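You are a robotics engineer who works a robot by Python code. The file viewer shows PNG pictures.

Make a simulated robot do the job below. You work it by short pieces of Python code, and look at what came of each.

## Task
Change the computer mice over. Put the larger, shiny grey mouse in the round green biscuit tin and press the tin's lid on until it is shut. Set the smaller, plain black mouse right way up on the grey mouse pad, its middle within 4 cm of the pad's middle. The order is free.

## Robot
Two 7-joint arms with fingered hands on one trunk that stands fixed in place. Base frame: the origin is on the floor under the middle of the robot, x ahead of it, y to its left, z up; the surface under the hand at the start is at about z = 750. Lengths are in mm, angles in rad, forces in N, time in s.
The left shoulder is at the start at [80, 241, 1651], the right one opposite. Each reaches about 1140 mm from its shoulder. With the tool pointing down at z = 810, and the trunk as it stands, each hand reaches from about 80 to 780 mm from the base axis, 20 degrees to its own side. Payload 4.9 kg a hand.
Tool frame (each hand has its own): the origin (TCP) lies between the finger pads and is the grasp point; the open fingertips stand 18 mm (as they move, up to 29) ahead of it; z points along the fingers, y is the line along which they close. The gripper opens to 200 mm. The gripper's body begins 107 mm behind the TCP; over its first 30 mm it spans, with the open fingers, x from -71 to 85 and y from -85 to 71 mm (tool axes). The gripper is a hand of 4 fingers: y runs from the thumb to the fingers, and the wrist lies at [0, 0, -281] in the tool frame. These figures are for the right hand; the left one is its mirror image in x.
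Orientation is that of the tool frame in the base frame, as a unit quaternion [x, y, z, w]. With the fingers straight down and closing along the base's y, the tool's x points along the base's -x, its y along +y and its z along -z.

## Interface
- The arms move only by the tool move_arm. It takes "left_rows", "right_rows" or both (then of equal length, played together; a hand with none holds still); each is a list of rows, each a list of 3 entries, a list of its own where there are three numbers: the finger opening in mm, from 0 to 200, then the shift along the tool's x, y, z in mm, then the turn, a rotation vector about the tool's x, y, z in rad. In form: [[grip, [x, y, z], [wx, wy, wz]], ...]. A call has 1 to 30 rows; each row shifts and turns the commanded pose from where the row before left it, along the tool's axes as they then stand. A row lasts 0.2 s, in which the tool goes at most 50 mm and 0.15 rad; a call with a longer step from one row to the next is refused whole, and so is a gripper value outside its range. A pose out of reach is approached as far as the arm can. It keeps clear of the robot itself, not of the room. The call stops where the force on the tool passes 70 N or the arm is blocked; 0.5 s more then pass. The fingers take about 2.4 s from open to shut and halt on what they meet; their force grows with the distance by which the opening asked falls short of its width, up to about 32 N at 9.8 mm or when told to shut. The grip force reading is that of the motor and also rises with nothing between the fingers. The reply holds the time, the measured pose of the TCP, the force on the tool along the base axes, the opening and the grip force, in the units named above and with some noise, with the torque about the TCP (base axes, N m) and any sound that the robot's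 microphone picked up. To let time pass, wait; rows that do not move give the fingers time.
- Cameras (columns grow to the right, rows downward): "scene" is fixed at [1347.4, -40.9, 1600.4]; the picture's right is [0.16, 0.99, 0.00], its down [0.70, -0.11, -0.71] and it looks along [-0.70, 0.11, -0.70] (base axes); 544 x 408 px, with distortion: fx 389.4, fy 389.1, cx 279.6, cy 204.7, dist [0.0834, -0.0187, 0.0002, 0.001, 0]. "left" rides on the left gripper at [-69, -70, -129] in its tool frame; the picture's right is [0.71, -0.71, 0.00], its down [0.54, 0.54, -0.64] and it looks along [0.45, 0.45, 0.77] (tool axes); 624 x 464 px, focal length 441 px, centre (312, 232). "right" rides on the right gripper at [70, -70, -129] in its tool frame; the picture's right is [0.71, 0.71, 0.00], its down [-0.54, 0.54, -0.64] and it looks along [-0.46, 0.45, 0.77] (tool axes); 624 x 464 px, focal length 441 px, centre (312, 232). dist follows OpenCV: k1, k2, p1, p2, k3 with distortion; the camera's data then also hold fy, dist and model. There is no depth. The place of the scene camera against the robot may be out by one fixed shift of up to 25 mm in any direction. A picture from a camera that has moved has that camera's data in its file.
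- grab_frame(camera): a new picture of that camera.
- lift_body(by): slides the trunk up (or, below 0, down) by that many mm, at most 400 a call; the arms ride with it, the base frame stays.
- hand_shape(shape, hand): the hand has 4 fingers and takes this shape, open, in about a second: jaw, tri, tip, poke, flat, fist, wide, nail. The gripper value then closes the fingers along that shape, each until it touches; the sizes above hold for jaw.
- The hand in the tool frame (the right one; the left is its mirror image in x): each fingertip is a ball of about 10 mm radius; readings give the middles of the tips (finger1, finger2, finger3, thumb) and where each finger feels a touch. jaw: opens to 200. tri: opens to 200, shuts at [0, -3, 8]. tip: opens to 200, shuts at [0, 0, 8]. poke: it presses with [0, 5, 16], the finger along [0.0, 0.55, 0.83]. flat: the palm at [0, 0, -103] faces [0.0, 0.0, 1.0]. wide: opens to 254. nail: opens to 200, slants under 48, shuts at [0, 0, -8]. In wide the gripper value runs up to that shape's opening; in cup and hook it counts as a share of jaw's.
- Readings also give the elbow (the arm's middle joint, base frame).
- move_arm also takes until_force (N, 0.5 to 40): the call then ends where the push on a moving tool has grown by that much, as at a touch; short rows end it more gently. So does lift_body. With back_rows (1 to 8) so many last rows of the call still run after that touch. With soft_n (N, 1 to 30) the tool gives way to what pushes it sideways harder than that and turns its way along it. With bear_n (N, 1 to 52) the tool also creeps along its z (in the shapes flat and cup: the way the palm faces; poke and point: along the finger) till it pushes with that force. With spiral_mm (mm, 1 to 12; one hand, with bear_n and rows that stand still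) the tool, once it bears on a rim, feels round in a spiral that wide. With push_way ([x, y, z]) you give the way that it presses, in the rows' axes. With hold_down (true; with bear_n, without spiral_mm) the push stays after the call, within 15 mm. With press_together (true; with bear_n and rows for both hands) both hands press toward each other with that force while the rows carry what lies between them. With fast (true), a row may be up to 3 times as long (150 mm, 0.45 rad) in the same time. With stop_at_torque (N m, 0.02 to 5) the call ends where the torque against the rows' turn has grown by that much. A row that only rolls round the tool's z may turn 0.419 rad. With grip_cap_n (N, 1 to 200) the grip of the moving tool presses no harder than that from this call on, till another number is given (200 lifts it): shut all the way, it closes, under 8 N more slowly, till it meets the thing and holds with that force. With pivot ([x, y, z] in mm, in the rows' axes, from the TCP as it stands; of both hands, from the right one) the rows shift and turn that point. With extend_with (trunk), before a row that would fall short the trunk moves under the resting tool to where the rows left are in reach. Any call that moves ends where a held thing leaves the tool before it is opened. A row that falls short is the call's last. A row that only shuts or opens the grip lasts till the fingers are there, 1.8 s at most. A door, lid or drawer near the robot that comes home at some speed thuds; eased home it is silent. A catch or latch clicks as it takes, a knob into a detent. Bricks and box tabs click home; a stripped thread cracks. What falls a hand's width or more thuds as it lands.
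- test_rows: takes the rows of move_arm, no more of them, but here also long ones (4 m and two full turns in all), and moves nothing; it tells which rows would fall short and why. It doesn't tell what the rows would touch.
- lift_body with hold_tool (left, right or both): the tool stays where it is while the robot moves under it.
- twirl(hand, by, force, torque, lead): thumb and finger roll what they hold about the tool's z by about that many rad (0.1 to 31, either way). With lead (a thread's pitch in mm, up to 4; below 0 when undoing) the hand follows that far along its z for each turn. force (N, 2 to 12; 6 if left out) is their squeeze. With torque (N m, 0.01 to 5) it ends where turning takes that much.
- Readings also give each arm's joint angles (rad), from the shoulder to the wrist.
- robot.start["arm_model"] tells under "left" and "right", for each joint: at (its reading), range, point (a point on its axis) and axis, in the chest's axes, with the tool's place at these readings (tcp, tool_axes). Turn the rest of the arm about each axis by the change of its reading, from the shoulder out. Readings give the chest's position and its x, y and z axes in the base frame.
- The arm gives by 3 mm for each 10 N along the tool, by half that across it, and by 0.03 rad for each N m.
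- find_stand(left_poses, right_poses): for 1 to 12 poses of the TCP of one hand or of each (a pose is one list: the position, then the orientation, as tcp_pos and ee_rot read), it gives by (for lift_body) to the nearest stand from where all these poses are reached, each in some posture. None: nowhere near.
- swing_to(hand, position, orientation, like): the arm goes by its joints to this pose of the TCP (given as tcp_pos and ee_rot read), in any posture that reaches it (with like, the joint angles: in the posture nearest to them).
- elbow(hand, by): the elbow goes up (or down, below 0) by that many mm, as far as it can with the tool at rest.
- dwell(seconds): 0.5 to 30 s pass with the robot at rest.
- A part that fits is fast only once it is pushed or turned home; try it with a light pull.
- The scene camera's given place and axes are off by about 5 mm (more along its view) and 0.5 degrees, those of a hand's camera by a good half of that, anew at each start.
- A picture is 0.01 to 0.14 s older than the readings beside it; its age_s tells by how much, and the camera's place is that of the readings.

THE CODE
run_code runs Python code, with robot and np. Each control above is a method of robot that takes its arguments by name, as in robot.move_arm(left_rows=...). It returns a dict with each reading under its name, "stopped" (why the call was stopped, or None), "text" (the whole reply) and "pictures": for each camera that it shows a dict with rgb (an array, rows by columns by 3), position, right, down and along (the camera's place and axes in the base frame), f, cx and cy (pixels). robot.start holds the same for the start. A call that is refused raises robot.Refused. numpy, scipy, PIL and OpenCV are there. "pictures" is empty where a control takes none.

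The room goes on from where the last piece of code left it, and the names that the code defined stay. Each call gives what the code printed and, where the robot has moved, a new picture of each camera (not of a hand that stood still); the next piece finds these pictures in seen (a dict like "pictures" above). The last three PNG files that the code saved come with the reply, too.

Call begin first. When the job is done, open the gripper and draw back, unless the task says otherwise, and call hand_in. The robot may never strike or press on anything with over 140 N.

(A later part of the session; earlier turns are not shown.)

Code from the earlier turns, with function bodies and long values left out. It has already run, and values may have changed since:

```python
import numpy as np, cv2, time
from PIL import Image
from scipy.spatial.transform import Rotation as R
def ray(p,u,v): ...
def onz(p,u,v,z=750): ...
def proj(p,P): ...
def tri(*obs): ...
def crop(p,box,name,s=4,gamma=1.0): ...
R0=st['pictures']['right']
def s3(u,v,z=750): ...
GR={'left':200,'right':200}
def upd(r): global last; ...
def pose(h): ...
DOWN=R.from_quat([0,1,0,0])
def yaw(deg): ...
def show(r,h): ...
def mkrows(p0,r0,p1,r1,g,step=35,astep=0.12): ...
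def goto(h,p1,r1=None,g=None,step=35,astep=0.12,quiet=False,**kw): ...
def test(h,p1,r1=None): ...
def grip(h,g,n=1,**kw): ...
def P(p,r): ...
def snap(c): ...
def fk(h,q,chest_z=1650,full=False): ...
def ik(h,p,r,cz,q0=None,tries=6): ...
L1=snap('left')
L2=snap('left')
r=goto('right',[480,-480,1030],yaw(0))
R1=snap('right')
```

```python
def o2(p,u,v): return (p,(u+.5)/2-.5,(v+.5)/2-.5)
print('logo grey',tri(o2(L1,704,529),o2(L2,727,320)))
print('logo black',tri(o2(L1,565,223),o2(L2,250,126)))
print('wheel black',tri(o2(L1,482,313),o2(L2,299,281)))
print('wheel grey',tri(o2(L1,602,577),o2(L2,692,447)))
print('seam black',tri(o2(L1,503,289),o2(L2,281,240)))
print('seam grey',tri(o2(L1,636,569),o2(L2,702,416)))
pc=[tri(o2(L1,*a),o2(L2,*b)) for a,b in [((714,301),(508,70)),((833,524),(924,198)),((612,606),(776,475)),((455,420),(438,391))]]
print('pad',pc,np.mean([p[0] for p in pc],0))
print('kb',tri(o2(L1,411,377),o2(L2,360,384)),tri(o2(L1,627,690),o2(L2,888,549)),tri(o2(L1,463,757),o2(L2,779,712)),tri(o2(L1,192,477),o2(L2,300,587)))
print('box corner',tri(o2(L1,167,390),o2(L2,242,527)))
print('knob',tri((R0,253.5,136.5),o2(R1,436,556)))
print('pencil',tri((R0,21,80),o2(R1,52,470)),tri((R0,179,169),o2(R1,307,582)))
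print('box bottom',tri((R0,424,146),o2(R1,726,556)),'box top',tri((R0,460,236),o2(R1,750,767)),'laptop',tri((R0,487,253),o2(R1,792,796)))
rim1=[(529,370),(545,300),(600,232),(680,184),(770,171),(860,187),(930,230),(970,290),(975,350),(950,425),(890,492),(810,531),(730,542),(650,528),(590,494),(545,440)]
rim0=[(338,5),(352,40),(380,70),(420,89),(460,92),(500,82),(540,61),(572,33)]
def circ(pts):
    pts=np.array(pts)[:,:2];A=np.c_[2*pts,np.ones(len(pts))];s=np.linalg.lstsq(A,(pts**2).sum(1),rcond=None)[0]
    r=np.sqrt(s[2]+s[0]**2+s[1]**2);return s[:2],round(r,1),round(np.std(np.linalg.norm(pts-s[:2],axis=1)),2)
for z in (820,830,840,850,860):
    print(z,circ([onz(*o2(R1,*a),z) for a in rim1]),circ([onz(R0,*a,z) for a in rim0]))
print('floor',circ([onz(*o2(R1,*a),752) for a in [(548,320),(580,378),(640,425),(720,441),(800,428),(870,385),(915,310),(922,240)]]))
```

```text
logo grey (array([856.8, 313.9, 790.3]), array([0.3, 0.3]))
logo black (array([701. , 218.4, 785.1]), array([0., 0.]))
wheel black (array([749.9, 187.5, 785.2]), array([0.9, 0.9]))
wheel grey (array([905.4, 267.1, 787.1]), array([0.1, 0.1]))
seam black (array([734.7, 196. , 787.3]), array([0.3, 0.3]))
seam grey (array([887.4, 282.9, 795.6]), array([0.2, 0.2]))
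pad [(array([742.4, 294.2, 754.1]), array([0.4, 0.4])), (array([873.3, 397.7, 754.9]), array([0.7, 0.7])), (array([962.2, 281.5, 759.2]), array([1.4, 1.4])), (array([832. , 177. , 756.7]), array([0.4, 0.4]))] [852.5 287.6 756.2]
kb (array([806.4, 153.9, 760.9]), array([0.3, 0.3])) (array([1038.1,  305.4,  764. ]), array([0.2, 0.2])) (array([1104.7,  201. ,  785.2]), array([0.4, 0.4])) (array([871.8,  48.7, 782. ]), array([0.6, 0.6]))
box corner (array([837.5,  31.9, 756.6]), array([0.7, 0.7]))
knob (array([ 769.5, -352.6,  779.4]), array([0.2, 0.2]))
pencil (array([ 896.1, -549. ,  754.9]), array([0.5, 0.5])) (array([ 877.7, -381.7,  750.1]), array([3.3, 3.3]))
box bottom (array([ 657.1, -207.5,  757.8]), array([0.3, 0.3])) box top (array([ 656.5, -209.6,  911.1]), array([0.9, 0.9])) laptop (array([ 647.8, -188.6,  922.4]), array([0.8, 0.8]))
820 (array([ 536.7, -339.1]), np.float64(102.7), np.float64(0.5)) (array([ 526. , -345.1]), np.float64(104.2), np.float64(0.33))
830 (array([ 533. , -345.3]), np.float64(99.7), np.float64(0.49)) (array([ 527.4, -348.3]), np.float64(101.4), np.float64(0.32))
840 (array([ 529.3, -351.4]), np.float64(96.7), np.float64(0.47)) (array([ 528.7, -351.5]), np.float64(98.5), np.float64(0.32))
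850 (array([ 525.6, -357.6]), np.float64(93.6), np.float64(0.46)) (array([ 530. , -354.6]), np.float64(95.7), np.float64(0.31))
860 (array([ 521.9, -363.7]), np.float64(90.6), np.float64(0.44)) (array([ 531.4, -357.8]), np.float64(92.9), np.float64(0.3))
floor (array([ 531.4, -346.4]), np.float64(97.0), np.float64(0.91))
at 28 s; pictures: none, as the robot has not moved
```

```python
def rect(p,cx,cy,half,z,s=4,gamma=0.7,grid=20):
    n=int(2*half*s)
    xs=cx+half-(np.arange(n)+.5)/s; ys=cy+half-(np.arange(n)+.5)/s
    X,Y=np.meshgrid(xs,ys,indexing='ij')
    uv=proj(p,np.c_[X.ravel(),Y.ravel(),np.full(n*n,z)]).reshape(n,n,2).astype(np.float32)
    im=cv2.remap(p['rgb'],uv[...,0],uv[...,1],cv2.INTER_CUBIC)
    im=np.ascontiguousarray((255*(im/255.)**gamma).astype(np.uint8))
    for x in range(int(np.ceil((cx-half)/grid))*grid,int(cx+half),grid):
        r_=int((cx+half-x)*s);im[r_,::4]=(255,255,0);cv2.putText(im,str(x),(2,r_-2),0,0.45,(255,255,0),1)
    for y in range(int(np.ceil((cy-half)/grid))*grid,int(cy+half),grid):
        c_=int((cy+half-y)*s);im[::4,min(c_,n-1)]=(255,255,0);cv2.putText(im,str(y),(c_+2,12),0,0.45,(255,255,0),1)
    return im
Image.fromarray(np.vstack([np.hstack([rect(p,877,292,80,770) for p in (L1,L2)]),np.hstack([rect(p,720,206,80,766) for p in (L1,L2)])])).save('mice.png')
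ims=[]
for g in (85,100,120):
    grip('left',g);p=snap('left');ims.append(p['rgb'])
Image.fromarray(np.hstack(ims)).save('fing.png')
for ya in (1,-89,-179):
    print(ya,robot.find_stand(left_poses=[P([877,292,776],yaw(ya))])['text'])
for ya in (0,-45,-90,-135,-180):
    print(ya,robot.find_stand(left_poses=[P([530,-350,776],yaw(ya)),P([530,-350,890],yaw(ya))])['text'])
for cz in (1400,1350,1300,1250,1200):
    print(cz,ik('left',np.array([877,292,776.]),yaw(-89),cz,tries=1),ik('left',np.array([530,-350,776.]),yaw(-120),cz,tries=1),ik('left',np.array([530,-350,890.]),yaw(-120),cz,tries=1))
```

```text
Traceback (most recent call last):
  File "code9", line 14, in <module>
    Image.fromarray(np.vstack([np.hstack([rect(p,877,292,80,770) for p in (L1,L2)]),np.hstack([rect(p,720,206,80,766) for p in (L1,L2)])])).save('mice.png')
                                                                                               ~~~~^^^^^^^^^^^^^^^^^^
  File "code9", line 10, in rect
    r_=int((cx+half-x)*s);im[r_,::4]=(255,255,0);cv2.putText(im,str(x),(2,r_-2),0,0.45,(255,255,0),1)
                          ~~^^^^^^^^
IndexError: index 640 is out of bounds for axis 0 with size 640
at 28 s; pictures: none, as the robot has not moved
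```

```python
def rect(p,cx,cy,half,z,s=4,gamma=0.7,grid=20):
    n=int(2*half*s)
    xs=cx+half-(np.arange(n)+.5)/s; ys=cy+half-(np.arange(n)+.5)/s
    X,Y=np.meshgrid(xs,ys,indexing='ij')
    uv=proj(p,np.c_[X.ravel(),Y.ravel(),np.full(n*n,z)]).reshape(n,n,2).astype(np.float32)
    im=cv2.remap(p['rgb'],uv[...,0].copy(),uv[...,1].copy(),cv2.INTER_CUBIC)
    im=np.ascontiguousarray((255*(im/255.)**gamma).astype(np.uint8))
    for x in range(int(np.ceil((cx-half)/grid))*grid,int(cx+half),grid):
        r_=min(n-1,int((cx+half-x)*s));im[r_,::4]=(255,255,0);cv2.putText(im,str(x),(2,r_-2),0,0.45,(255,255,0),1)
    for y in range(int(np.ceil((cy-half)/grid))*grid,int(cy+half),grid):
        c_=int((cy+half-y)*s);im[::4,min(c_,n-1)]=(255,255,0);cv2.putText(im,str(y),(c_+2,12),0,0.45,(255,255,0),1)
    return im
Image.fromarray(np.vstack([np.hstack([rect(p,877,292,80,770) for p in (L1,L2)]),np.hstack([rect(p,720,206,80,766) for p in (L1,L2)])])).save('mice.png')
ims=[]
for g in (85,100,120):
    grip('left',g);p=snap('left');ims.append(p['rgb'])
Image.fromarray(np.hstack(ims)).save('fing.png')
for ya in (1,-89,-179):
    print(ya,robot.find_stand(left_poses=[P([877,292,776],yaw(ya))])['text'])
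for ya in (0,-45,-90,-135,-180):
    print(ya,robot.find_stand(left_poses=[P([530,-350,776],yaw(ya)),P([530,-350,890],yaw(ya))])['text'])
for cz in (1400,1350,1300,1250,1200):
    print(cz,ik('left',np.array([877,292,776.]),yaw(-89),cz,tries=1),ik('left',np.array([530,-350,776.]),yaw(-120),cz,tries=1),ik('left',np.array([530,-350,890.]),yaw(-120),cz,tries=1))
```

```text
t 31.0 stop None pos [770.5, 328.0, 961.6] q [0.996, 0.086, -0.001, 0.001] F [-0.4, 0.0, -0.2] T [-0.01, 0.01, -0.02] open 84.7 ff 0.0
t 31.7 stop None pos [770.5, 328.1, 961.6] q [0.996, 0.086, -0.001, 0.001] F [-0.2, 0.5, 0.3] T [0.0, 0.0, 0.0] open 99.3 ff 0.1
t 32.5 stop None pos [770.5, 328.1, 961.6] q [0.996, 0.086, -0.001, 0.001] F [0.4, -0.1, 0.0] T [0.04, -0.01, -0.01] open 119.0 ff 0.0
1 by: -500.0
-89 by: -500.0
-179 by: -500.0
0 by: -400.0
-45 by: -500.0
-90 by: -500.0
-135 by: -500.0
-180 by: -500.0
1400 ([-0.18, 0.72, 0.5, 0.97, -0.3, -1.5, -0.22], 54.0) ([-1.01, 0.7, 0.2, 0.91, -0.13, -1.59, 0.33], 7.5) ([-1.02, 0.75, 0.19, 1.09, -0.13, -1.83, 0.32], 2.0)
1350 ([-0.17, 0.77, 0.48, 1.0, -0.31, -1.6, -0.22], 43.3) ([-1.01, 0.72, 0.19, 1.0, -0.13, -1.7, 0.33], 3.1) ([-1.06, 0.79, 0.26, 1.16, -0.19, -1.93, 0.28], 0.0)
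1300 ([-0.16, 0.83, 0.47, 1.0, -0.33, -1.69, -0.22], 31.5) ([-1.02, 0.75, 0.19, 1.08, -0.13, -1.81, 0.32], 0.4) ([-1.2, 0.87, 0.51, 1.21, -0.42, -1.98, 0.15], 0.0)
1250 ([-0.14, 0.89, 0.45, 1.0, -0.34, -1.78, -0.22], 20.3) ([-1.02, 0.78, 0.19, 1.13, -0.14, -1.89, 0.32], 5.8) ([-1.33, 1.01, 0.78, 1.25, -0.71, -1.98, -0.01], 0.0)
1200 ([-0.27, 1.1, 0.88, 0.89, -0.77, -1.73, -0.37], 0.0) ([-1.11, 0.83, 0.36, 1.2, -0.29, -1.98, 0.23], 0.3) ([-1.39, 1.14, 0.94, 1.26, -0.92, -1.97, -0.11], 0.0)
at 33 s; pictures: scene, left, mice.png, fing.png
```

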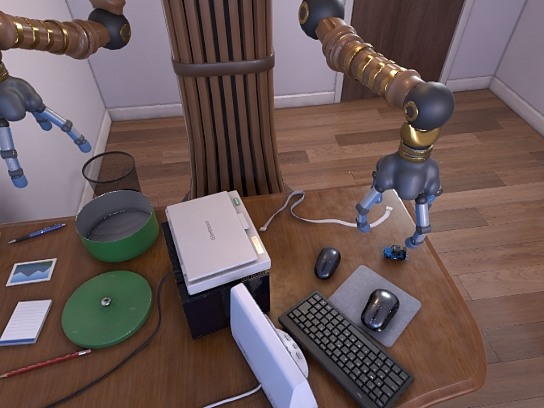

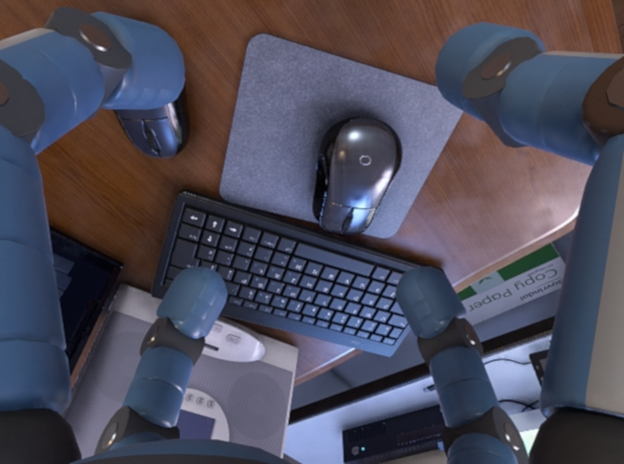

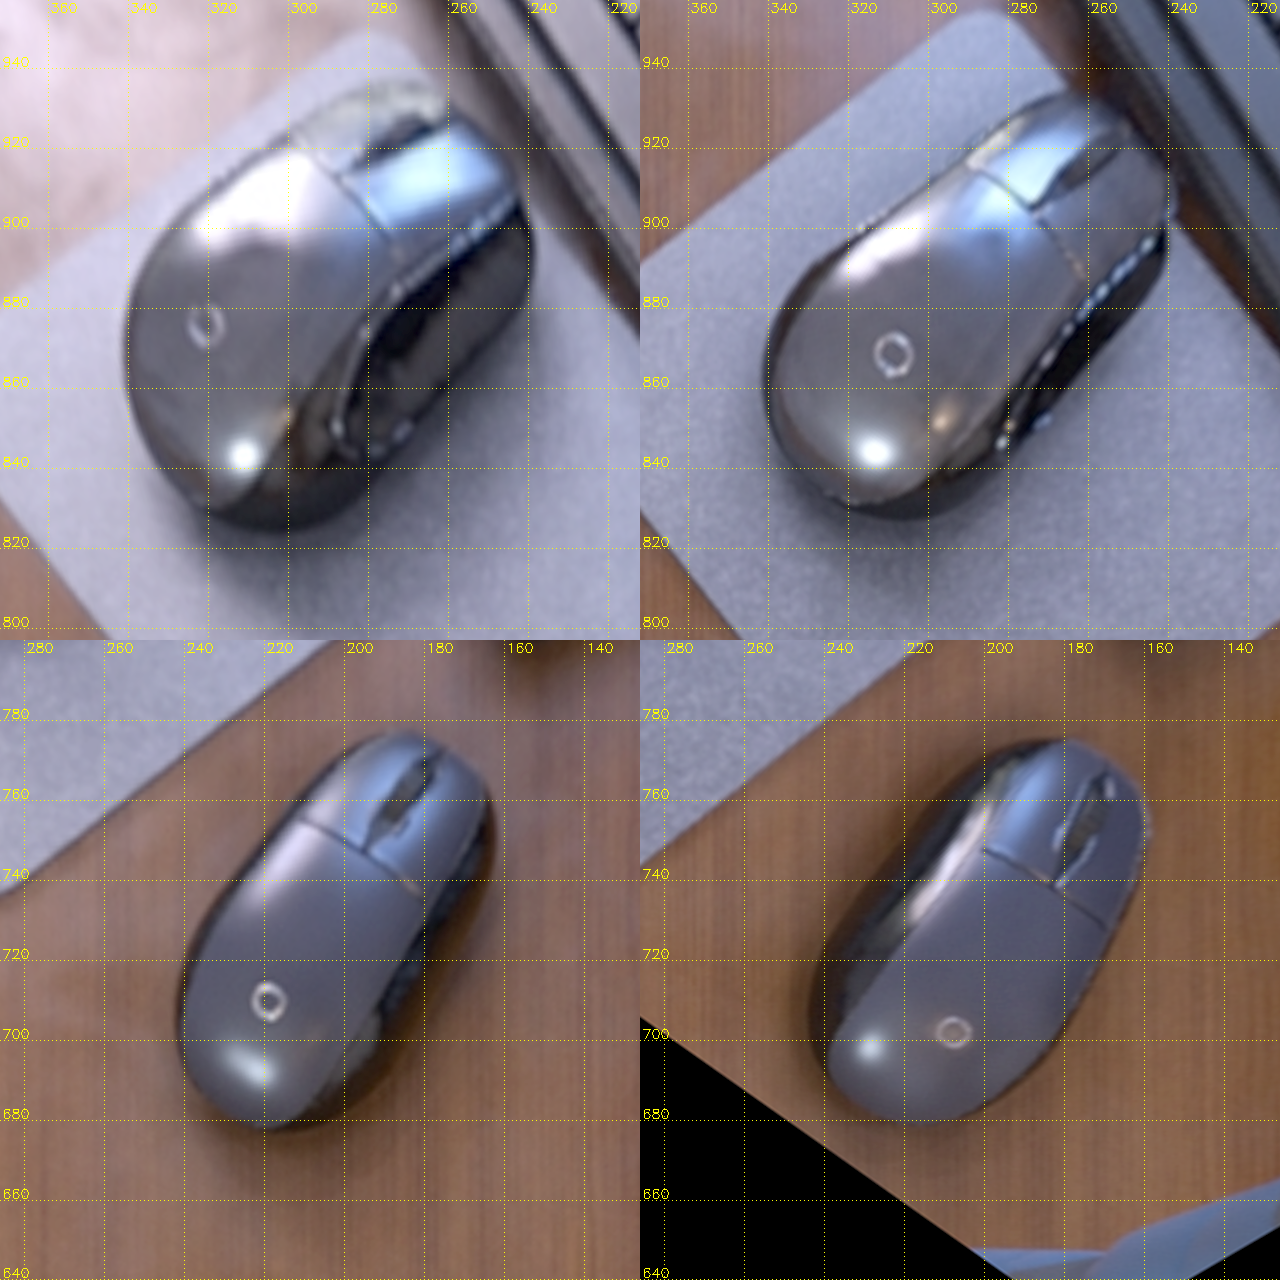

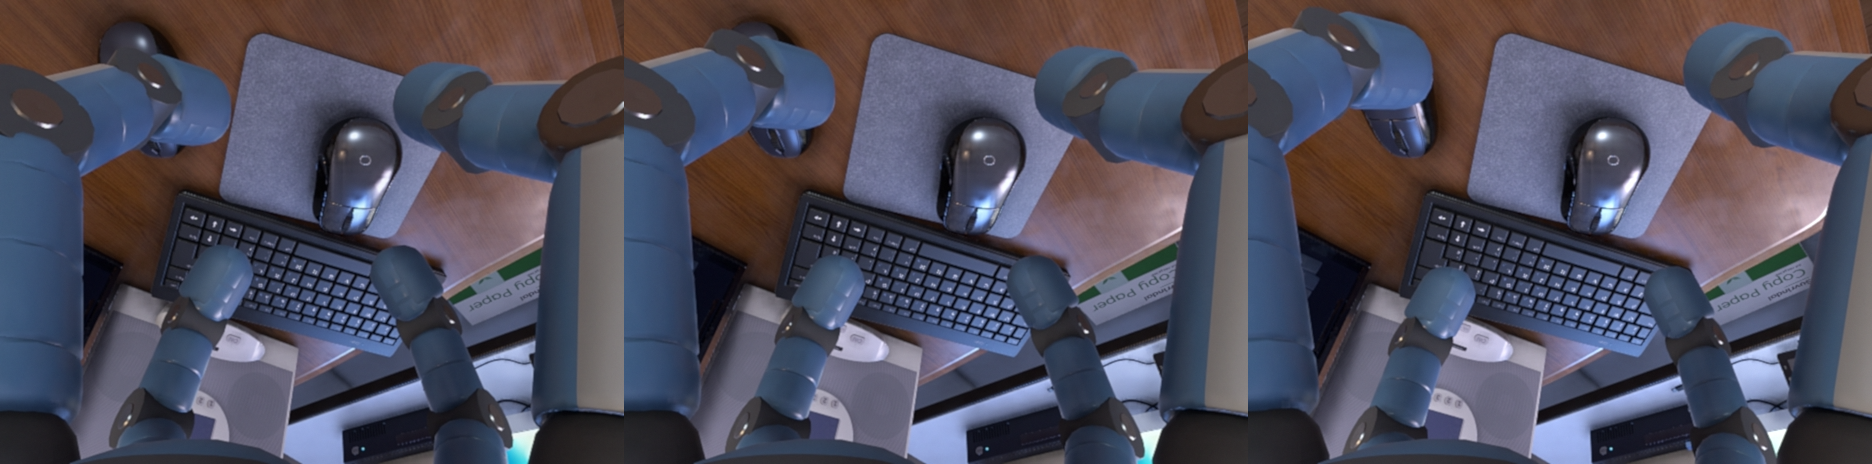

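```python
print('wall',s3(335,362,0),s3(285,470,0))
Rpark=R.from_euler('y',-75,degrees=True)*DOWN
print(Rpark.apply([0,0,1]))
test('right',[680,-620,1520],Rpark)
```

```text
wall [-1301.9  -862.8     0. ] [-878.1 -910.2    0. ]
[ 1.   0.  -0.3]
every row is in reach
right fingertips at the last pose, as now bent (base frame): [[659.0, -621.0, 1414.0], [687.0, -512.0, 1519.0], [715.0, -621.0, 1625.0], [687.0, -731.0, 1519.0]]
at 33 s; pictures: scene
```

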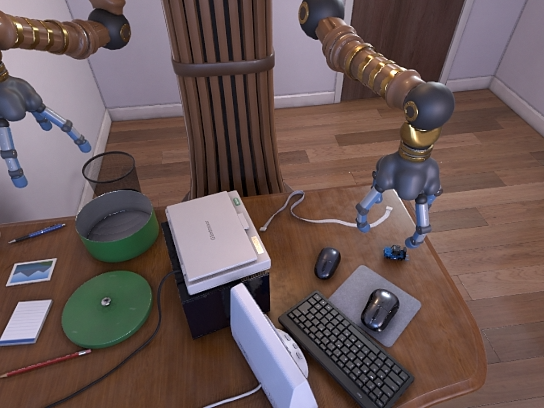

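```python
Rpark=R.from_euler('y',-60,degrees=True)*DOWN
r=goto('right',[680,-620,1540],Rpark,g=100);print(r['right_joint angles'],r['right_elbow'],r['chest position'])
r=goto('left',[800,320,930],yaw(-89),g=120);print(r['left_joint angles'],r['left_elbow'],r['chest position'])
r=upd(robot.lift_body(by=-250,hold_tool='left'));print(r['text'])
```

```text
t 37.1 stop None pos [678.0, -621.4, 1541.9] q [-0.001, 0.867, -0.001, 0.498] F [-0.4, -0.5, -0.6] T [0.01, -0.02, 0.04] open 98.2 ff 0.0
[1.257, 0.827, -0.527, 2.047, 0.934, -1.592, -1.609] [210.7, -570.4, 1336.3] [7.5, -2.2, 1614.1]
t 40.0 stop None pos [801.2, 321.6, 930.7] q [0.703, 0.711, 0.001, 0.001] F [-0.6, 0.6, 0.1] T [-0.03, -0.04, 0.01] open 119.1 ff 0.0
[-0.147, 0.733, 0.642, 0.808, -0.41, -1.44, -0.293] [401.0, 218.8, 1302.5] [8.0, -3.1, 1612.8]
t: 44.1
left_tcp_pos: [799.0, 320.6, 929.9]
left_ee_rot: [0.703, 0.711, 0.001, 0.001]
left_contact_force: [-1.0, 0.7, 0.2]
left_torque: [0.01, 0.0, 0.0]
left_opening: 119.1
left_finger_force: 0.1
left_shape: jaw
left_fingertips: [[-68.6, -0.1, 8.2], [-0.1, 70.7, 8.4], [68.1, 0.3, 8.2], [-0.2, -69.2, 8.5]]
left_joint angles: [-0.234, 0.82, 0.611, 1.302, -0.469, -1.974, -0.398]
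left_elbow: [424.1, 184.6, 1083.1]
right_tcp_pos: [678.2, -621.7, 1291.9]
right_ee_rot: [-0.001, 0.867, -0.001, 0.498]
right_contact_force: [0.6, 0.6, 0.1]
right_torque: [0.01, 0.02, 0.0]
right_opening: 98.2
right_finger_force: 0.1
right_shape: jaw
right_fingertips: [[58.9, 0.1, 8.4], [-0.1, 59.3, 7.4], [-59.1, -0.8, 7.4], [-0.3, -58.2, 8.1]]
right_joint angles: [1.257, 0.826, -0.527, 2.047, 0.934, -1.59, -1.611]
right_elbow: [208.8, -567.6, 1087.4]
trunk travel left (down, up): [-381.0, 459.0]
chest position: [6.1, -1.2, 1364.2]
chest axes: [[1.0, 0.0, -0.0045], [0.0, 1.0, 0.0018], [0.0045, -0.0018, 1.0]]
at 44 s; pictures: scene, right, left
```

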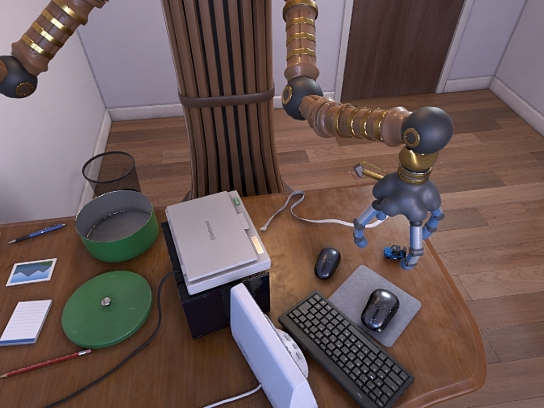

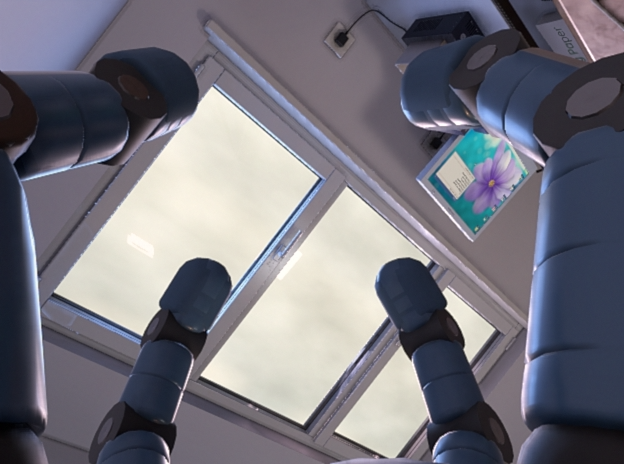

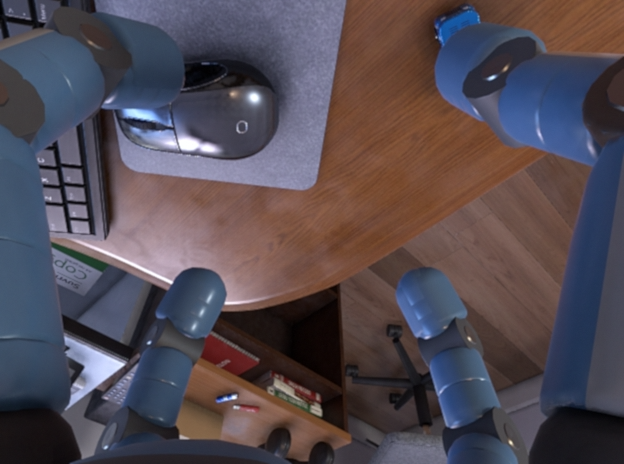

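```python
L3=seen['left']
print('logo',tri(o2(L1,704,529),o2(L2,727,320),(L3,242,127)),'seam',tri(o2(L1,636,569),o2(L2,702,416),(L3,173,128)))
Image.fromarray(rect(L3,877,292,80,770)).save('m3.png')
test('left',[879,291,778],yaw(-89))
test('left',[530,-350,890],yaw(-89))
test('left',[530,-350,776],yaw(-89))
for cz in (1300,1250,1200,1150):
  for q0 in ([-0.2,0.9,0.6,1.0,-0.4,-1.8,-0.3],[0.2,1.1,-0.9,0.9,0.8,-1.7,0.0]):
    out=[]
    for p,ya in (([879,291,778],-89),([879,291,850],-89),([560,100,900],-89),([530,-350,890],-120),([530,-350,776],-120)):
        q,e=ik('left',np.array(p,float),yaw(ya),cz,q0=q0,tries=1);out.append((e,fk('left',q,cz,True)[3].round()))
    print(cz,q0[2],out)
```

```text
logo (array([857.8, 314.1, 789.9]), array([0.7, 0.7, 1.2])) seam (array([888.7, 282.7, 794.7]), array([0.6, 0.5, 0.9]))
every row is in reach
left fingertips at the last pose, as now bent (base frame): [[882.0, 223.0, 771.0], [951.0, 294.0, 771.0], [879.0, 361.0, 771.0], [812.0, 291.0, 771.0]]
every row is in reach
left fingertips at the last pose, as now bent (base frame): [[534.0, -418.0, 883.0], [603.0, -348.0, 883.0], [531.0, -280.0, 883.0], [464.0, -351.0, 883.0]]
every row is in reach
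left fingertips at the last pose, as now bent (base frame): [[534.0, -418.0, 769.0], [603.0, -348.0, 769.0], [532.0, -280.0, 769.0], [464.0, -351.0, 769.0]]
1300 0.6 [(11.9, array([ 458.,  205., 1061.])), (11.4, array([ 464.,  197., 1073.])), (0.0, array([ 223.,  -97., 1041.])), (0.0, array([ 222., -103., 1049.])), (12.8, array([ 266.,  -51., 1014.]))]
1300 -0.9 [(7.2, array([ 458.,  346., 1082.])), (0.0, array([ 470.,  355., 1110.])), (0.0, array([ 394.,  467., 1073.])), (1.7, array([ 432.,   44., 1103.])), (1.5, array([ 391.,   39., 1047.]))]
1250 0.6 [(8.3, array([ 465.,  200., 1023.])), (2.8, array([ 480.,  191., 1054.])), (0.0, array([ 238., -120., 1034.])), (0.0, array([ 406.,   21., 1034.])), (15.6, array([267., -60., 974.]))]
1250 -0.9 [(1.9, array([ 466.,  354., 1052.])), (0.0, array([ 476.,  377., 1090.])), (0.0, array([ 421.,  475., 1076.])), (4.4, array([ 445.,   42., 1081.])), (3.0, array([ 410.,   42., 1019.]))]
1200 0.6 [(4.6, array([475., 195., 992.])), (10.9, array([ 481.,  189., 1005.])), (0.0, array([ 253., -141., 1038.])), (0.0, array([ 183., -164., 1036.])), (6.2, array([308., -28., 921.]))]
1200 -0.9 [(0.0, array([ 473.,  364., 1022.])), (3.5, array([ 483.,  372., 1054.])), (0.0, array([ 438.,  489., 1094.])), (0.0, array([ 436.,   28., 1028.])), (1.9, array([428.,  45., 995.]))]
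1150 0.6 [(0.0, array([488., 183., 973.])), (0.0, array([ 499.,  180., 1002.])), (0.0, array([ 266., -152., 1037.])), (0.0, array([ 175., -183., 1034.])), (0.0, array([ 201., -131.,  929.]))]
1150 -0.9 [(2.4, array([479., 371., 992.])), (2.9, array([ 489.,  383., 1034.])), (0.0, array([ 448.,  487., 1077.])), (0.0, array([ 465.,   39., 1037.])), (2.8, array([442.,  43., 973.]))]
at 44 s; pictures: scene, m3.png
```

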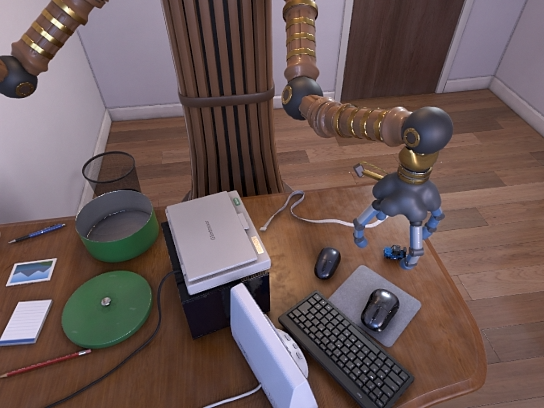

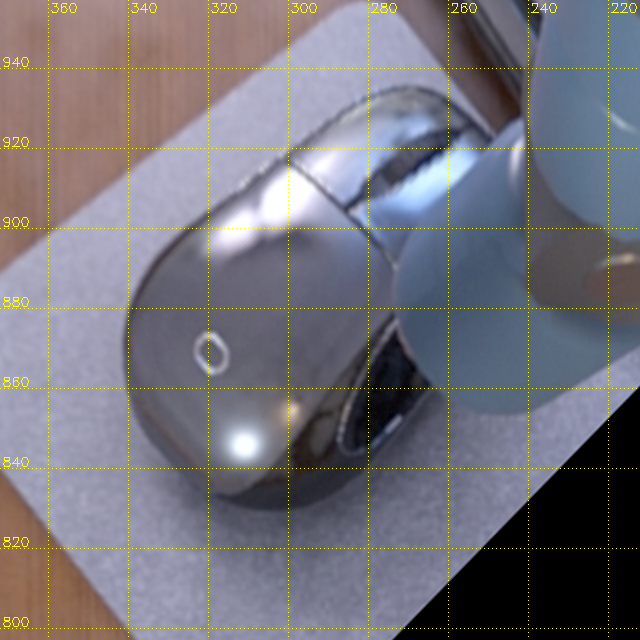

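```python
r=goto('left',[880,291,870],yaw(-90),g=125,step=25);print(r['left_joint angles'],r['left_elbow'],r['chest position'])
r=goto('left',[880,291,825],yaw(-90),step=15);print(r['left_joint angles'],r['left_elbow'],r['chest position'])
```

```text
t 45.7 stop None pos [882.1, 292.4, 870.9] q [0.706, 0.708, -0.001, 0.001] F [0.0, 0.2, 0.6] T [-0.03, 0.02, 0.01] open 124.4 ff 0.1
[-0.145, 0.986, 0.581, 0.791, -0.475, -1.677, -0.255] [472.1, 206.4, 1145.8] [6.2, -1.1, 1364.2]
t 47.6 stop None pos [880.4, 291.1, 824.7] q [0.706, 0.708, 0.0, 0.001] F [-0.3, -0.1, -0.2] T [-0.03, 0.02, -0.01] open 124.4 ff 0.1
[-0.122, 0.972, 0.578, 0.696, -0.463, -1.578, -0.23] [467.7, 217.6, 1138.7] [6.4, -1.0, 1364.2]
at 48 s; pictures: scene, left
```

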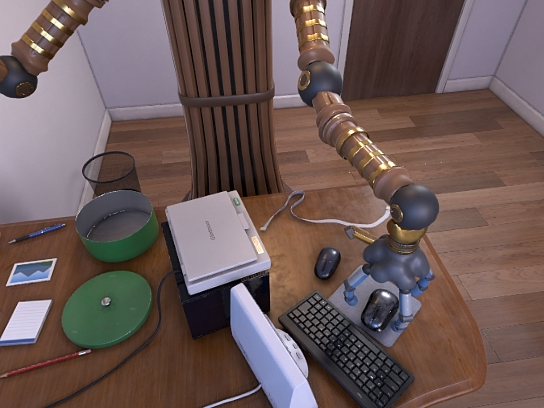

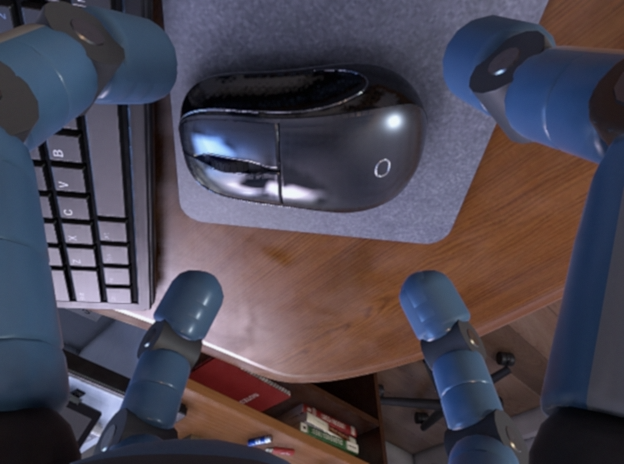

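```python
L4=seen['left']
print('logo',tri(o2(L1,704,529),o2(L2,727,320),(L3,242,127),(L4,382,168)),'seam',tri(o2(L1,636,569),o2(L2,702,416),(L3,173,128),(L4,279,171)))
print('ends',onz(L4,180,125,772),onz(L4,427,125,768),'near bottom',onz(L4,330,64,756),onz(L4,230,72,756))
print('pad corners',tri(o2(L2,924,198),(L3,314,187),(L4,444,240)),tri(o2(L2,776,475),(L3,125,168),(L4,185,217)))
im=rect(L4,880,291,100,770,s=4)
for d in ((72,0),(-72,0),(0,72),(0,-72)):
    cv2.circle(im,(int((100-d[1])*4),int((100-d[0])*4)),40,(255,0,0),1)
Image.fromarray(im).save('m4.png')
```

```text
logo (array([858.6, 314.3, 789.3]), array([0.9, 1.2, 0.9, 1. ])) seam (array([889.3, 282.7, 794.2]), array([0.8, 0.8, 0.7, 0.5]))
ends [914.6 244.  772. ] [837.2 323.5 768. ] near bottom [852.3 275.8 756. ] [886.5 247.  756. ]
pad corners (array([874. , 397.9, 756.5]), array([0.9, 1. , 0.9])) (array([967.5, 280. , 757.4]), array([1.7, 1.2, 0.5]))
at 48 s; pictures: m4.png
```

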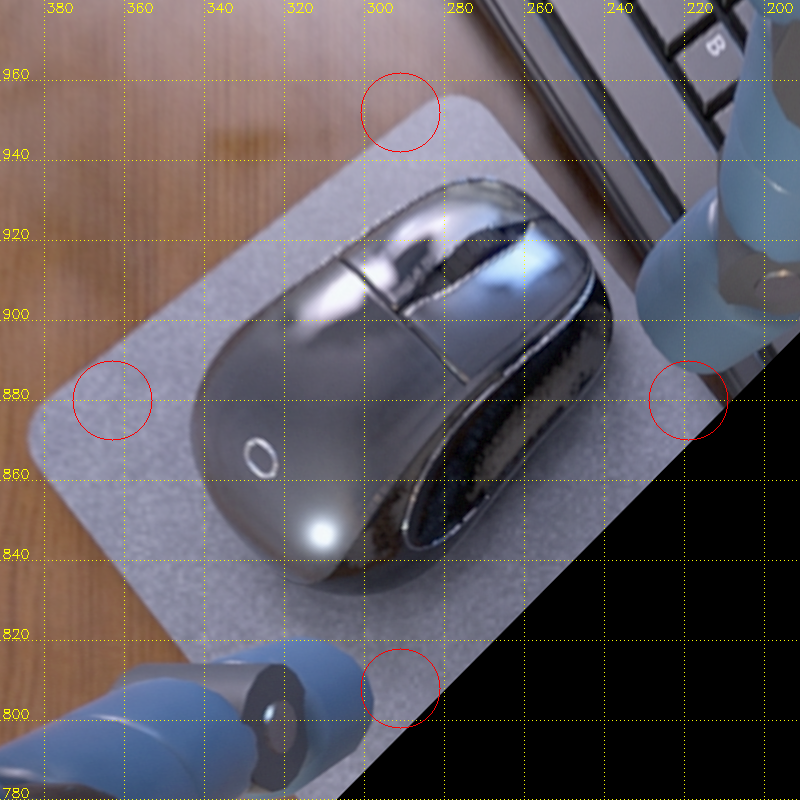

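```python
r=goto('left',[879,293,777],yaw(-90),g=120,step=8,until_force=4)
print(r['text'])
```

```text
t 50.0 stop None pos [879.3, 293.4, 777.0] q [0.709, 0.706, -0.002, -0.002] F [-0.4, -0.8, 0.3] T [0.02, 0.01, 0.0] open 119.8 ff 0.1
t: 50.0
left_tcp_pos: [879.3, 293.4, 777.0]
left_ee_rot: [0.709, 0.706, -0.002, -0.002]
left_contact_force: [-0.4, -0.8, 0.3]
left_torque: [0.02, 0.01, 0.0]
left_opening: 119.8
left_finger_force: 0.1
left_shape: jaw
left_fingertips: [[-68.7, -0.4, 7.9], [0.6, 69.2, 8.2], [69.6, -0.2, 8.4], [-0.4, -69.9, 8.4]]
left_joint angles: [-0.075, 0.99, 0.564, 0.524, -0.464, -1.449, -0.202]
left_elbow: [472.0, 232.2, 1149.0]
right_tcp_pos: [677.6, -620.1, 1291.5]
right_ee_rot: [-0.001, 0.867, -0.001, 0.498]
right_contact_force: [-0.3, 0.5, 0.6]
right_torque: [0.0, 0.0, 0.02]
right_opening: 98.2
right_finger_force: 0.0
right_shape: jaw
right_fingertips: [[58.9, 0.1, 8.4], [-0.1, 59.3, 7.4], [-59.1, -0.8, 7.4], [-0.3, -58.2, 8.1]]
right_joint angles: [1.255, 0.826, -0.527, 2.047, 0.932, -1.59, -1.611]
right_elbow: [208.1, -568.0, 1090.4]
left joints allow a turn about the tool's z of: [2.967, -3.316]
trunk travel left (down, up): [-381.0, 459.0]
chest position: [6.4, -1.0, 1364.2]
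chest axes: [[1.0, 0.0, -0.0047], [0.0, 1.0, 0.0017], [0.0047, -0.0017, 1.0]]
at 50 s; pictures: scene, left
```

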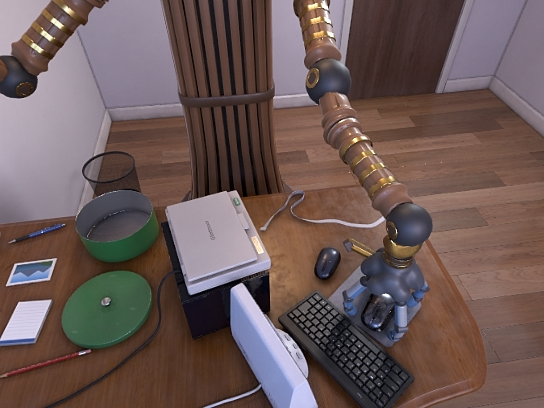

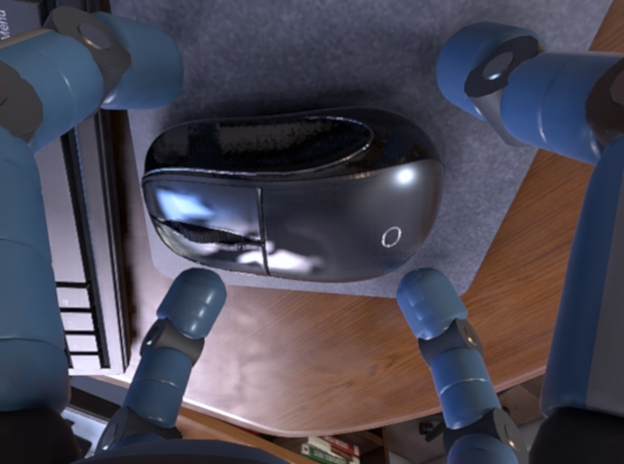

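```python
r=grip('left',0,n=3,grip_cap_n=16)
print(r['text'])
```

```text
t 52.3 stop None pos [879.3, 293.7, 777.3] q [0.708, 0.706, -0.001, 0.001] F [0.2, 1.1, 0.1] T [-0.02, -0.11, 0.01] open 83.4 ff 8.8
t: 52.3
left_tcp_pos: [879.3, 293.7, 777.3]
left_ee_rot: [0.708, 0.706, -0.001, 0.001]
left_contact_force: [0.2, 1.1, 0.1]
left_mean force: [-0.19, 0.0, 0.41]
left_torque: [-0.02, -0.11, 0.01]
left_opening: 83.4
left_finger_force: 8.8
left_shape: jaw
left_fingertips: [[-49.2, -1.3, 6.9], [1.4, 50.8, 8.6], [51.8, 1.7, 8.4], [0.0, -51.0, 8.1]]
left_touch: [[-46.8, 3.1, 16.4], [-4.1, 47.1, 16.1], [45.0, -0.7, 10.6], [1.4, -43.1, 8.3]]
left_joint angles: [-0.073, 0.991, 0.564, 0.522, -0.463, -1.443, -0.202]
left_elbow: [472.0, 232.2, 1149.0]
right_tcp_pos: [677.5, -620.1, 1291.5]
right_ee_rot: [-0.001, 0.867, -0.001, 0.498]
right_contact_force: [-0.5, -0.7, 0.7]
right_mean force: [-0.01, -0.1, -0.03]
right_torque: [0.01, -0.01, 0.01]
right_opening: 98.2
right_finger_force: 0.1
right_shape: jaw
right_fingertips: [[58.9, 0.1, 8.4], [-0.1, 59.3, 7.4], [-59.1, -0.8, 7.4], [-0.3, -58.2, 8.1]]
right_joint angles: [1.255, 0.826, -0.527, 2.047, 0.932, -1.59, -1.611]
right_elbow: [208.3, -573.1, 1087.0]
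left joints allow a turn about the tool's z of: [2.967, -3.316]
trunk travel left (down, up): [-381.0, 459.0]
chest position: [6.2, -1.0, 1364.2]
chest axes: [[1.0, 0.0001, -0.0045], [-0.0001, 1.0, 0.0017], [0.0045, -0.0017, 1.0]]
at 52 s; pictures: scene, left
```

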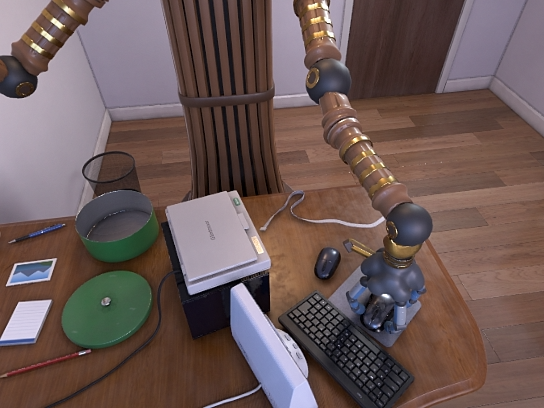

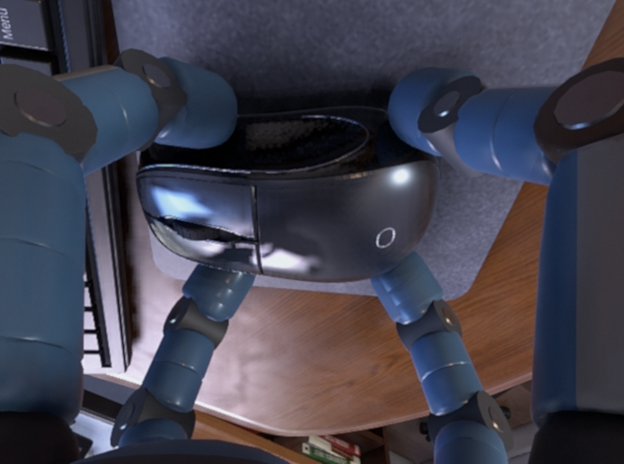

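```python
r=grip('left',0,n=3)
r=goto('left',[877,293,810],step=6)
r=upd(robot.dwell(seconds=0.6));show(r,'left');print(r.get('left_mean force'),r['left_fingertips'],r.get('left_touch'))
```

```text
t 54.1 stop None pos [878.6, 292.3, 777.4] q [0.708, 0.706, -0.001, 0.001] F [0.1, 0.3, 1.6] T [-0.04, -0.1, -0.01] open 81.3 ff 15.9
t 55.8 stop None pos [875.4, 292.7, 809.1] q [0.709, 0.705, -0.002, 0.0] F [0.3, -0.1, -1.4] T [-0.01, 0.05, -0.05] open 81.2 ff 15.9
t 56.4 stop None pos [875.3, 293.0, 809.5] q [0.709, 0.705, -0.002, 0.0] F [-0.5, -0.6, -1.1] T [0.03, 0.05, 0.01] open 80.9 ff 16.2
[0.18, 0.07, -1.26] [[-47.7, -1.1, 7.3], [2.4, 48.6, 8.0], [49.7, 1.4, 6.1], [-0.3, -48.8, 6.8]] [[-44.8, 3.2, 16.3], [-2.7, 46.4, 17.5], [44.5, -0.1, 10.4], [0.6, -41.3, 8.1]]
at 56 s; pictures: scene, left
```

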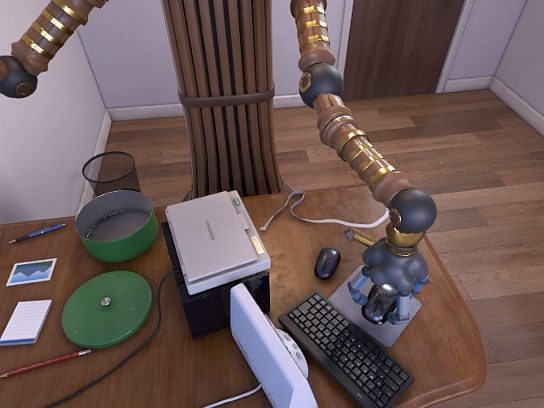

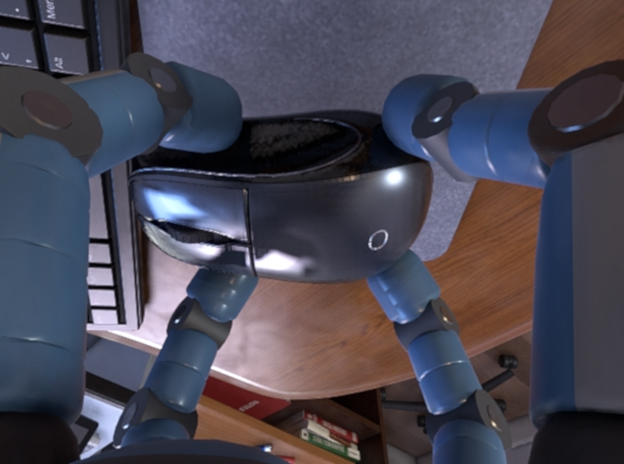

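```python
def testpath(h,wps):
    p0,r0=pose(h);rows=[]
    for p,r in wps:
        rows+=mkrows(p0,r0,p,r,GR[h],50,0.15);p0,r0=np.array(p,float),r
    print(len(rows),robot.test_rows(**{h+'_rows':rows[:30]})['text'])
testpath('left',[([860,290,870],yaw(-90)),([560,180,880],yaw(-90)),([500,0,885],yaw(-90)),([500,-200,890],yaw(-90)),([530,-350,890],yaw(-90)),([530,-350,775],yaw(-90))])
```

```text
25 every row is in reach
left fingertips at the last pose, as now bent (base frame): [[532.0, -397.0, 763.0], [582.0, -348.0, 762.0], [533.0, -300.0, 763.0], [485.0, -350.0, 763.0]]
at 56 s; pictures: scene
```

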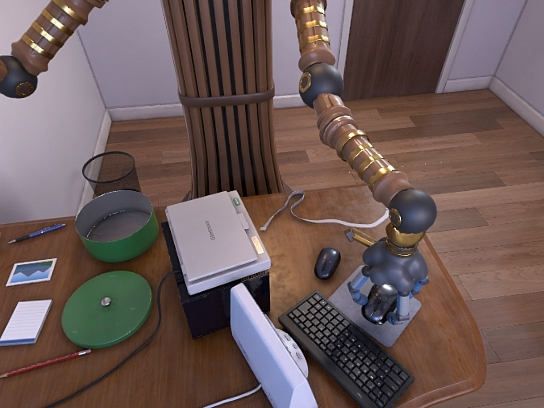

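```python
def arm(r,h): print('  q',r[h+'_joint angles'],'elbow',r[h+'_elbow'],'chest',r['chest position'],[l for l in r['text'].split('\n') if 'reach' in l or 'sound' in l or 'heard' in l])
for p in ([860,290,865],[580,190,870],[505,20,880]):
    r=goto('left',p,yaw(-90),step=20);arm(r,'left')
    if r['stopped']:break
print(r['left_fingertips'],r.get('left_touch'))
```

```text
t 58.3 stop None pos [862.3, 291.3, 863.1] q [0.706, 0.708, 0.004, -0.003] F [-0.2, -0.3, -1.7] T [0.0, -0.01, -0.04] open 77.7 ff 16.2
  q [-0.185, 0.916, 0.585, 0.925, -0.468, -1.726, -0.276] elbow [451.1, 194.1, 1120.4] chest [6.3, -2.3, 1363.3] []
t 62.0 stop None pos [578.3, 189.1, 872.9] q [0.707, 0.708, 0.001, 0.001] F [-0.5, -0.4, -1.2] T [0.05, 0.0, -0.03] open 77.5 ff 16.4
  q [-1.136, 0.623, 1.381, 1.991, -0.682, -2.014, -0.538] elbow [228.6, 17.5, 1002.0] chest [3.5, -3.0, 1362.2] []
t 64.5 stop None pos [505.0, 20.0, 880.0] q [0.707, 0.707, -0.003, -0.002] F [0.0, -0.2, -0.2] T [0.0, -0.01, -0.02] open 77.2 ff 15.7
  q [-1.566, 1.012, 1.698, 2.054, -1.018, -1.728, -0.48] elbow [124.4, -134.5, 1122.0] chest [4.8, -4.2, 1364.1] []
[[-47.4, -4.8, 6.8], [4.2, 46.0, 6.5], [42.0, 1.0, 5.1], [-0.1, -41.1, 4.8]] [[-45.1, -0.6, 16.2], [-1.0, 44.2, 17.9], [35.1, 2.2, 6.9], [-1.3, -33.3, 7.2]]
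at 64 s; pictures: scene, left
```

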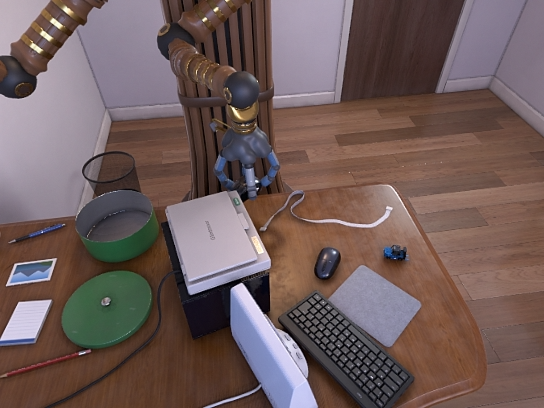

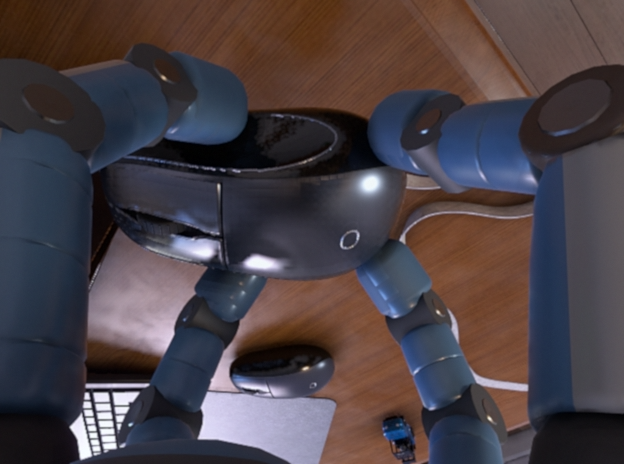

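```python
a=seen['left']
r=upd(robot.dwell(seconds=2));show(r,'left');print(r.get('left_mean force'),r['left_fingertips'],r.get('left_touch'))
b=snap('left')
def shift(a,b,box):
    x0,y0,x1,y1=box
    ga=cv2.cvtColor(a['rgb'],cv2.COLOR_RGB2GRAY);gb=cv2.cvtColor(b['rgb'],cv2.COLOR_RGB2GRAY)
    m=cv2.matchTemplate(gb[y0-30:y1+30,x0-30:x1+30],ga[y0:y1,x0:x1],cv2.TM_CCOEFF_NORMED)
    j,i=np.unravel_index(m.argmax(),m.shape);return i-30,j-30,m.max()
print(shift(a,b,(335,225,365,255)))
```

```text
t 66.5 stop None pos [504.9, 20.4, 880.0] q [0.707, 0.707, -0.004, -0.002] F [-0.6, -0.8, -1.2] T [0.02, 0.01, -0.04] open 77.2 ff 15.9
[-0.01, -0.05, -0.99] [[-47.4, -4.8, 6.8], [4.2, 46.0, 6.5], [42.0, 1.0, 5.1], [-0.1, -41.1, 4.8]] [[-44.8, -0.2, 16.4], [-1.5, 43.8, 18.1], [35.0, 1.3, 7.2], [-0.9, -34.5, 7.1]]
(np.int64(0), np.int64(0), np.float32(0.99937195))
at 66 s; pictures: scene
```

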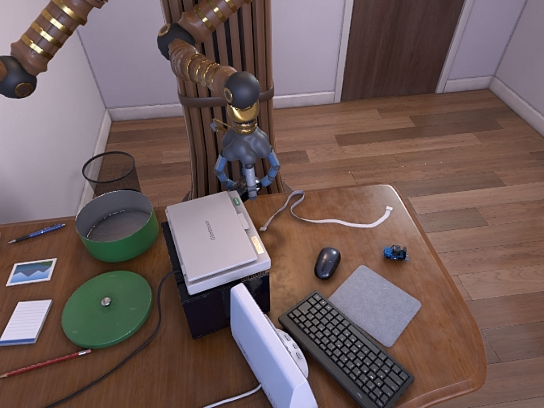

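```python
for p in ([505,-100,885],[512,-230,890],[528,-348,890]):
    r=goto('left',p,yaw(-90),step=15);arm(r,'left')
    s=shift(a,snap('left'),(335,225,365,255));print(s)
    if r['stopped'] or abs(s[0])>8:break
print(r['left_fingertips'],r.get('left_touch'))
```

```text
t 68.6 stop None pos [504.7, -101.2, 886.8] q [0.709, 0.705, 0.0, -0.001] F [-1.4, -0.3, -1.9] T [-0.01, 0.0, 0.0] open 77.2 ff 15.9
  q [-1.646, 1.086, 1.639, 1.88, -1.084, -1.655, -0.236] elbow [93.0, -153.3, 1154.3] chest [4.4, -5.2, 1364.0] []
(np.int64(0), np.int64(0), np.float32(0.97713685))
t 70.8 stop None pos [512.6, -229.7, 889.7] q [0.706, 0.708, 0.002, 0.002] F [-0.5, 1.0, -1.1] T [0.0, 0.04, 0.02] open 77.1 ff 15.9
  q [-1.63, 1.152, 1.562, 1.593, -1.15, -1.58, 0.045] elbow [100.9, -167.8, 1182.2] chest [4.6, -5.7, 1363.6] []
(np.int64(0), np.int64(0), np.float32(0.96018046))
t 72.8 stop None pos [527.7, -348.0, 890.5] q [0.705, 0.709, 0.0, 0.001] F [0.3, 0.8, -1.6] T [0.02, 0.02, -0.03] open 76.9 ff 16.1
  q [-1.513, 1.213, 1.489, 1.196, -1.204, -1.508, 0.325] elbow [144.6, -173.9, 1212.2] chest [4.9, -6.3, 1365.5] []
(np.int64(0), np.int64(0), np.float32(0.92129403))
[[-47.4, -4.8, 6.8], [4.2, 46.0, 6.5], [42.0, 1.0, 5.1], [-0.1, -41.1, 4.8]] [[-45.1, 0.1, 15.6], [-1.7, 44.6, 19.0], [35.6, 1.1, 6.0], [-0.6, -34.4, 6.9]]
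at 73 s; pictures: scene, left
```

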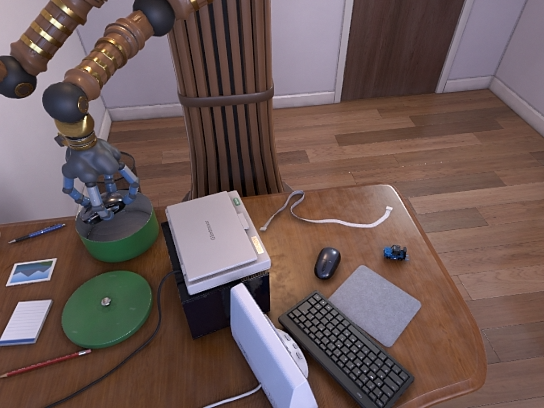

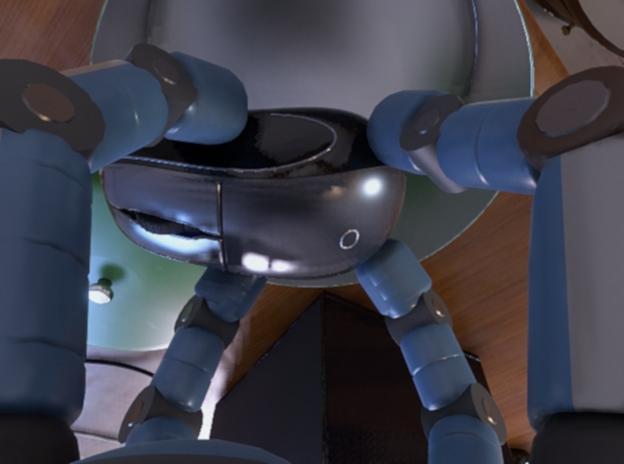

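```python
L5=seen['left']
rim5=[(106,3),(96,30),(90,58),(517,2),(528,30),(534,60),(535,88),(498,194),(470,226),(436,251),(340,285),(300,286),(270,284)]
for z in (832,836,840,844): print(z,circ([onz(L5,*a_,z) for a_ in rim5]))
print('knob',tri((R0,253.5,136.5),o2(R1,436,556),(L5,100,292)))
print('box',tri((R0,424,146),o2(R1,726,556),(L5,325,292)))
crop(L5,(0,0,624,464),'L5.png',2,0.8)
```

```text
832 (array([ 528.5, -345.8]), np.float64(99.2), np.float64(0.44))
836 (array([ 526.9, -347.3]), np.float64(97.1), np.float64(0.43))
840 (array([ 525.4, -348.9]), np.float64(95.0), np.float64(0.42))
844 (array([ 523.8, -350.4]), np.float64(92.8), np.float64(0.41))
knob (array([ 773.9, -349.2,  772.1]), array([1.4, 1.9, 1.7]))
box (array([ 658.6, -202. ,  750.9]), array([1. , 2.5, 2.5]))
at 73 s; pictures: L5.png
```

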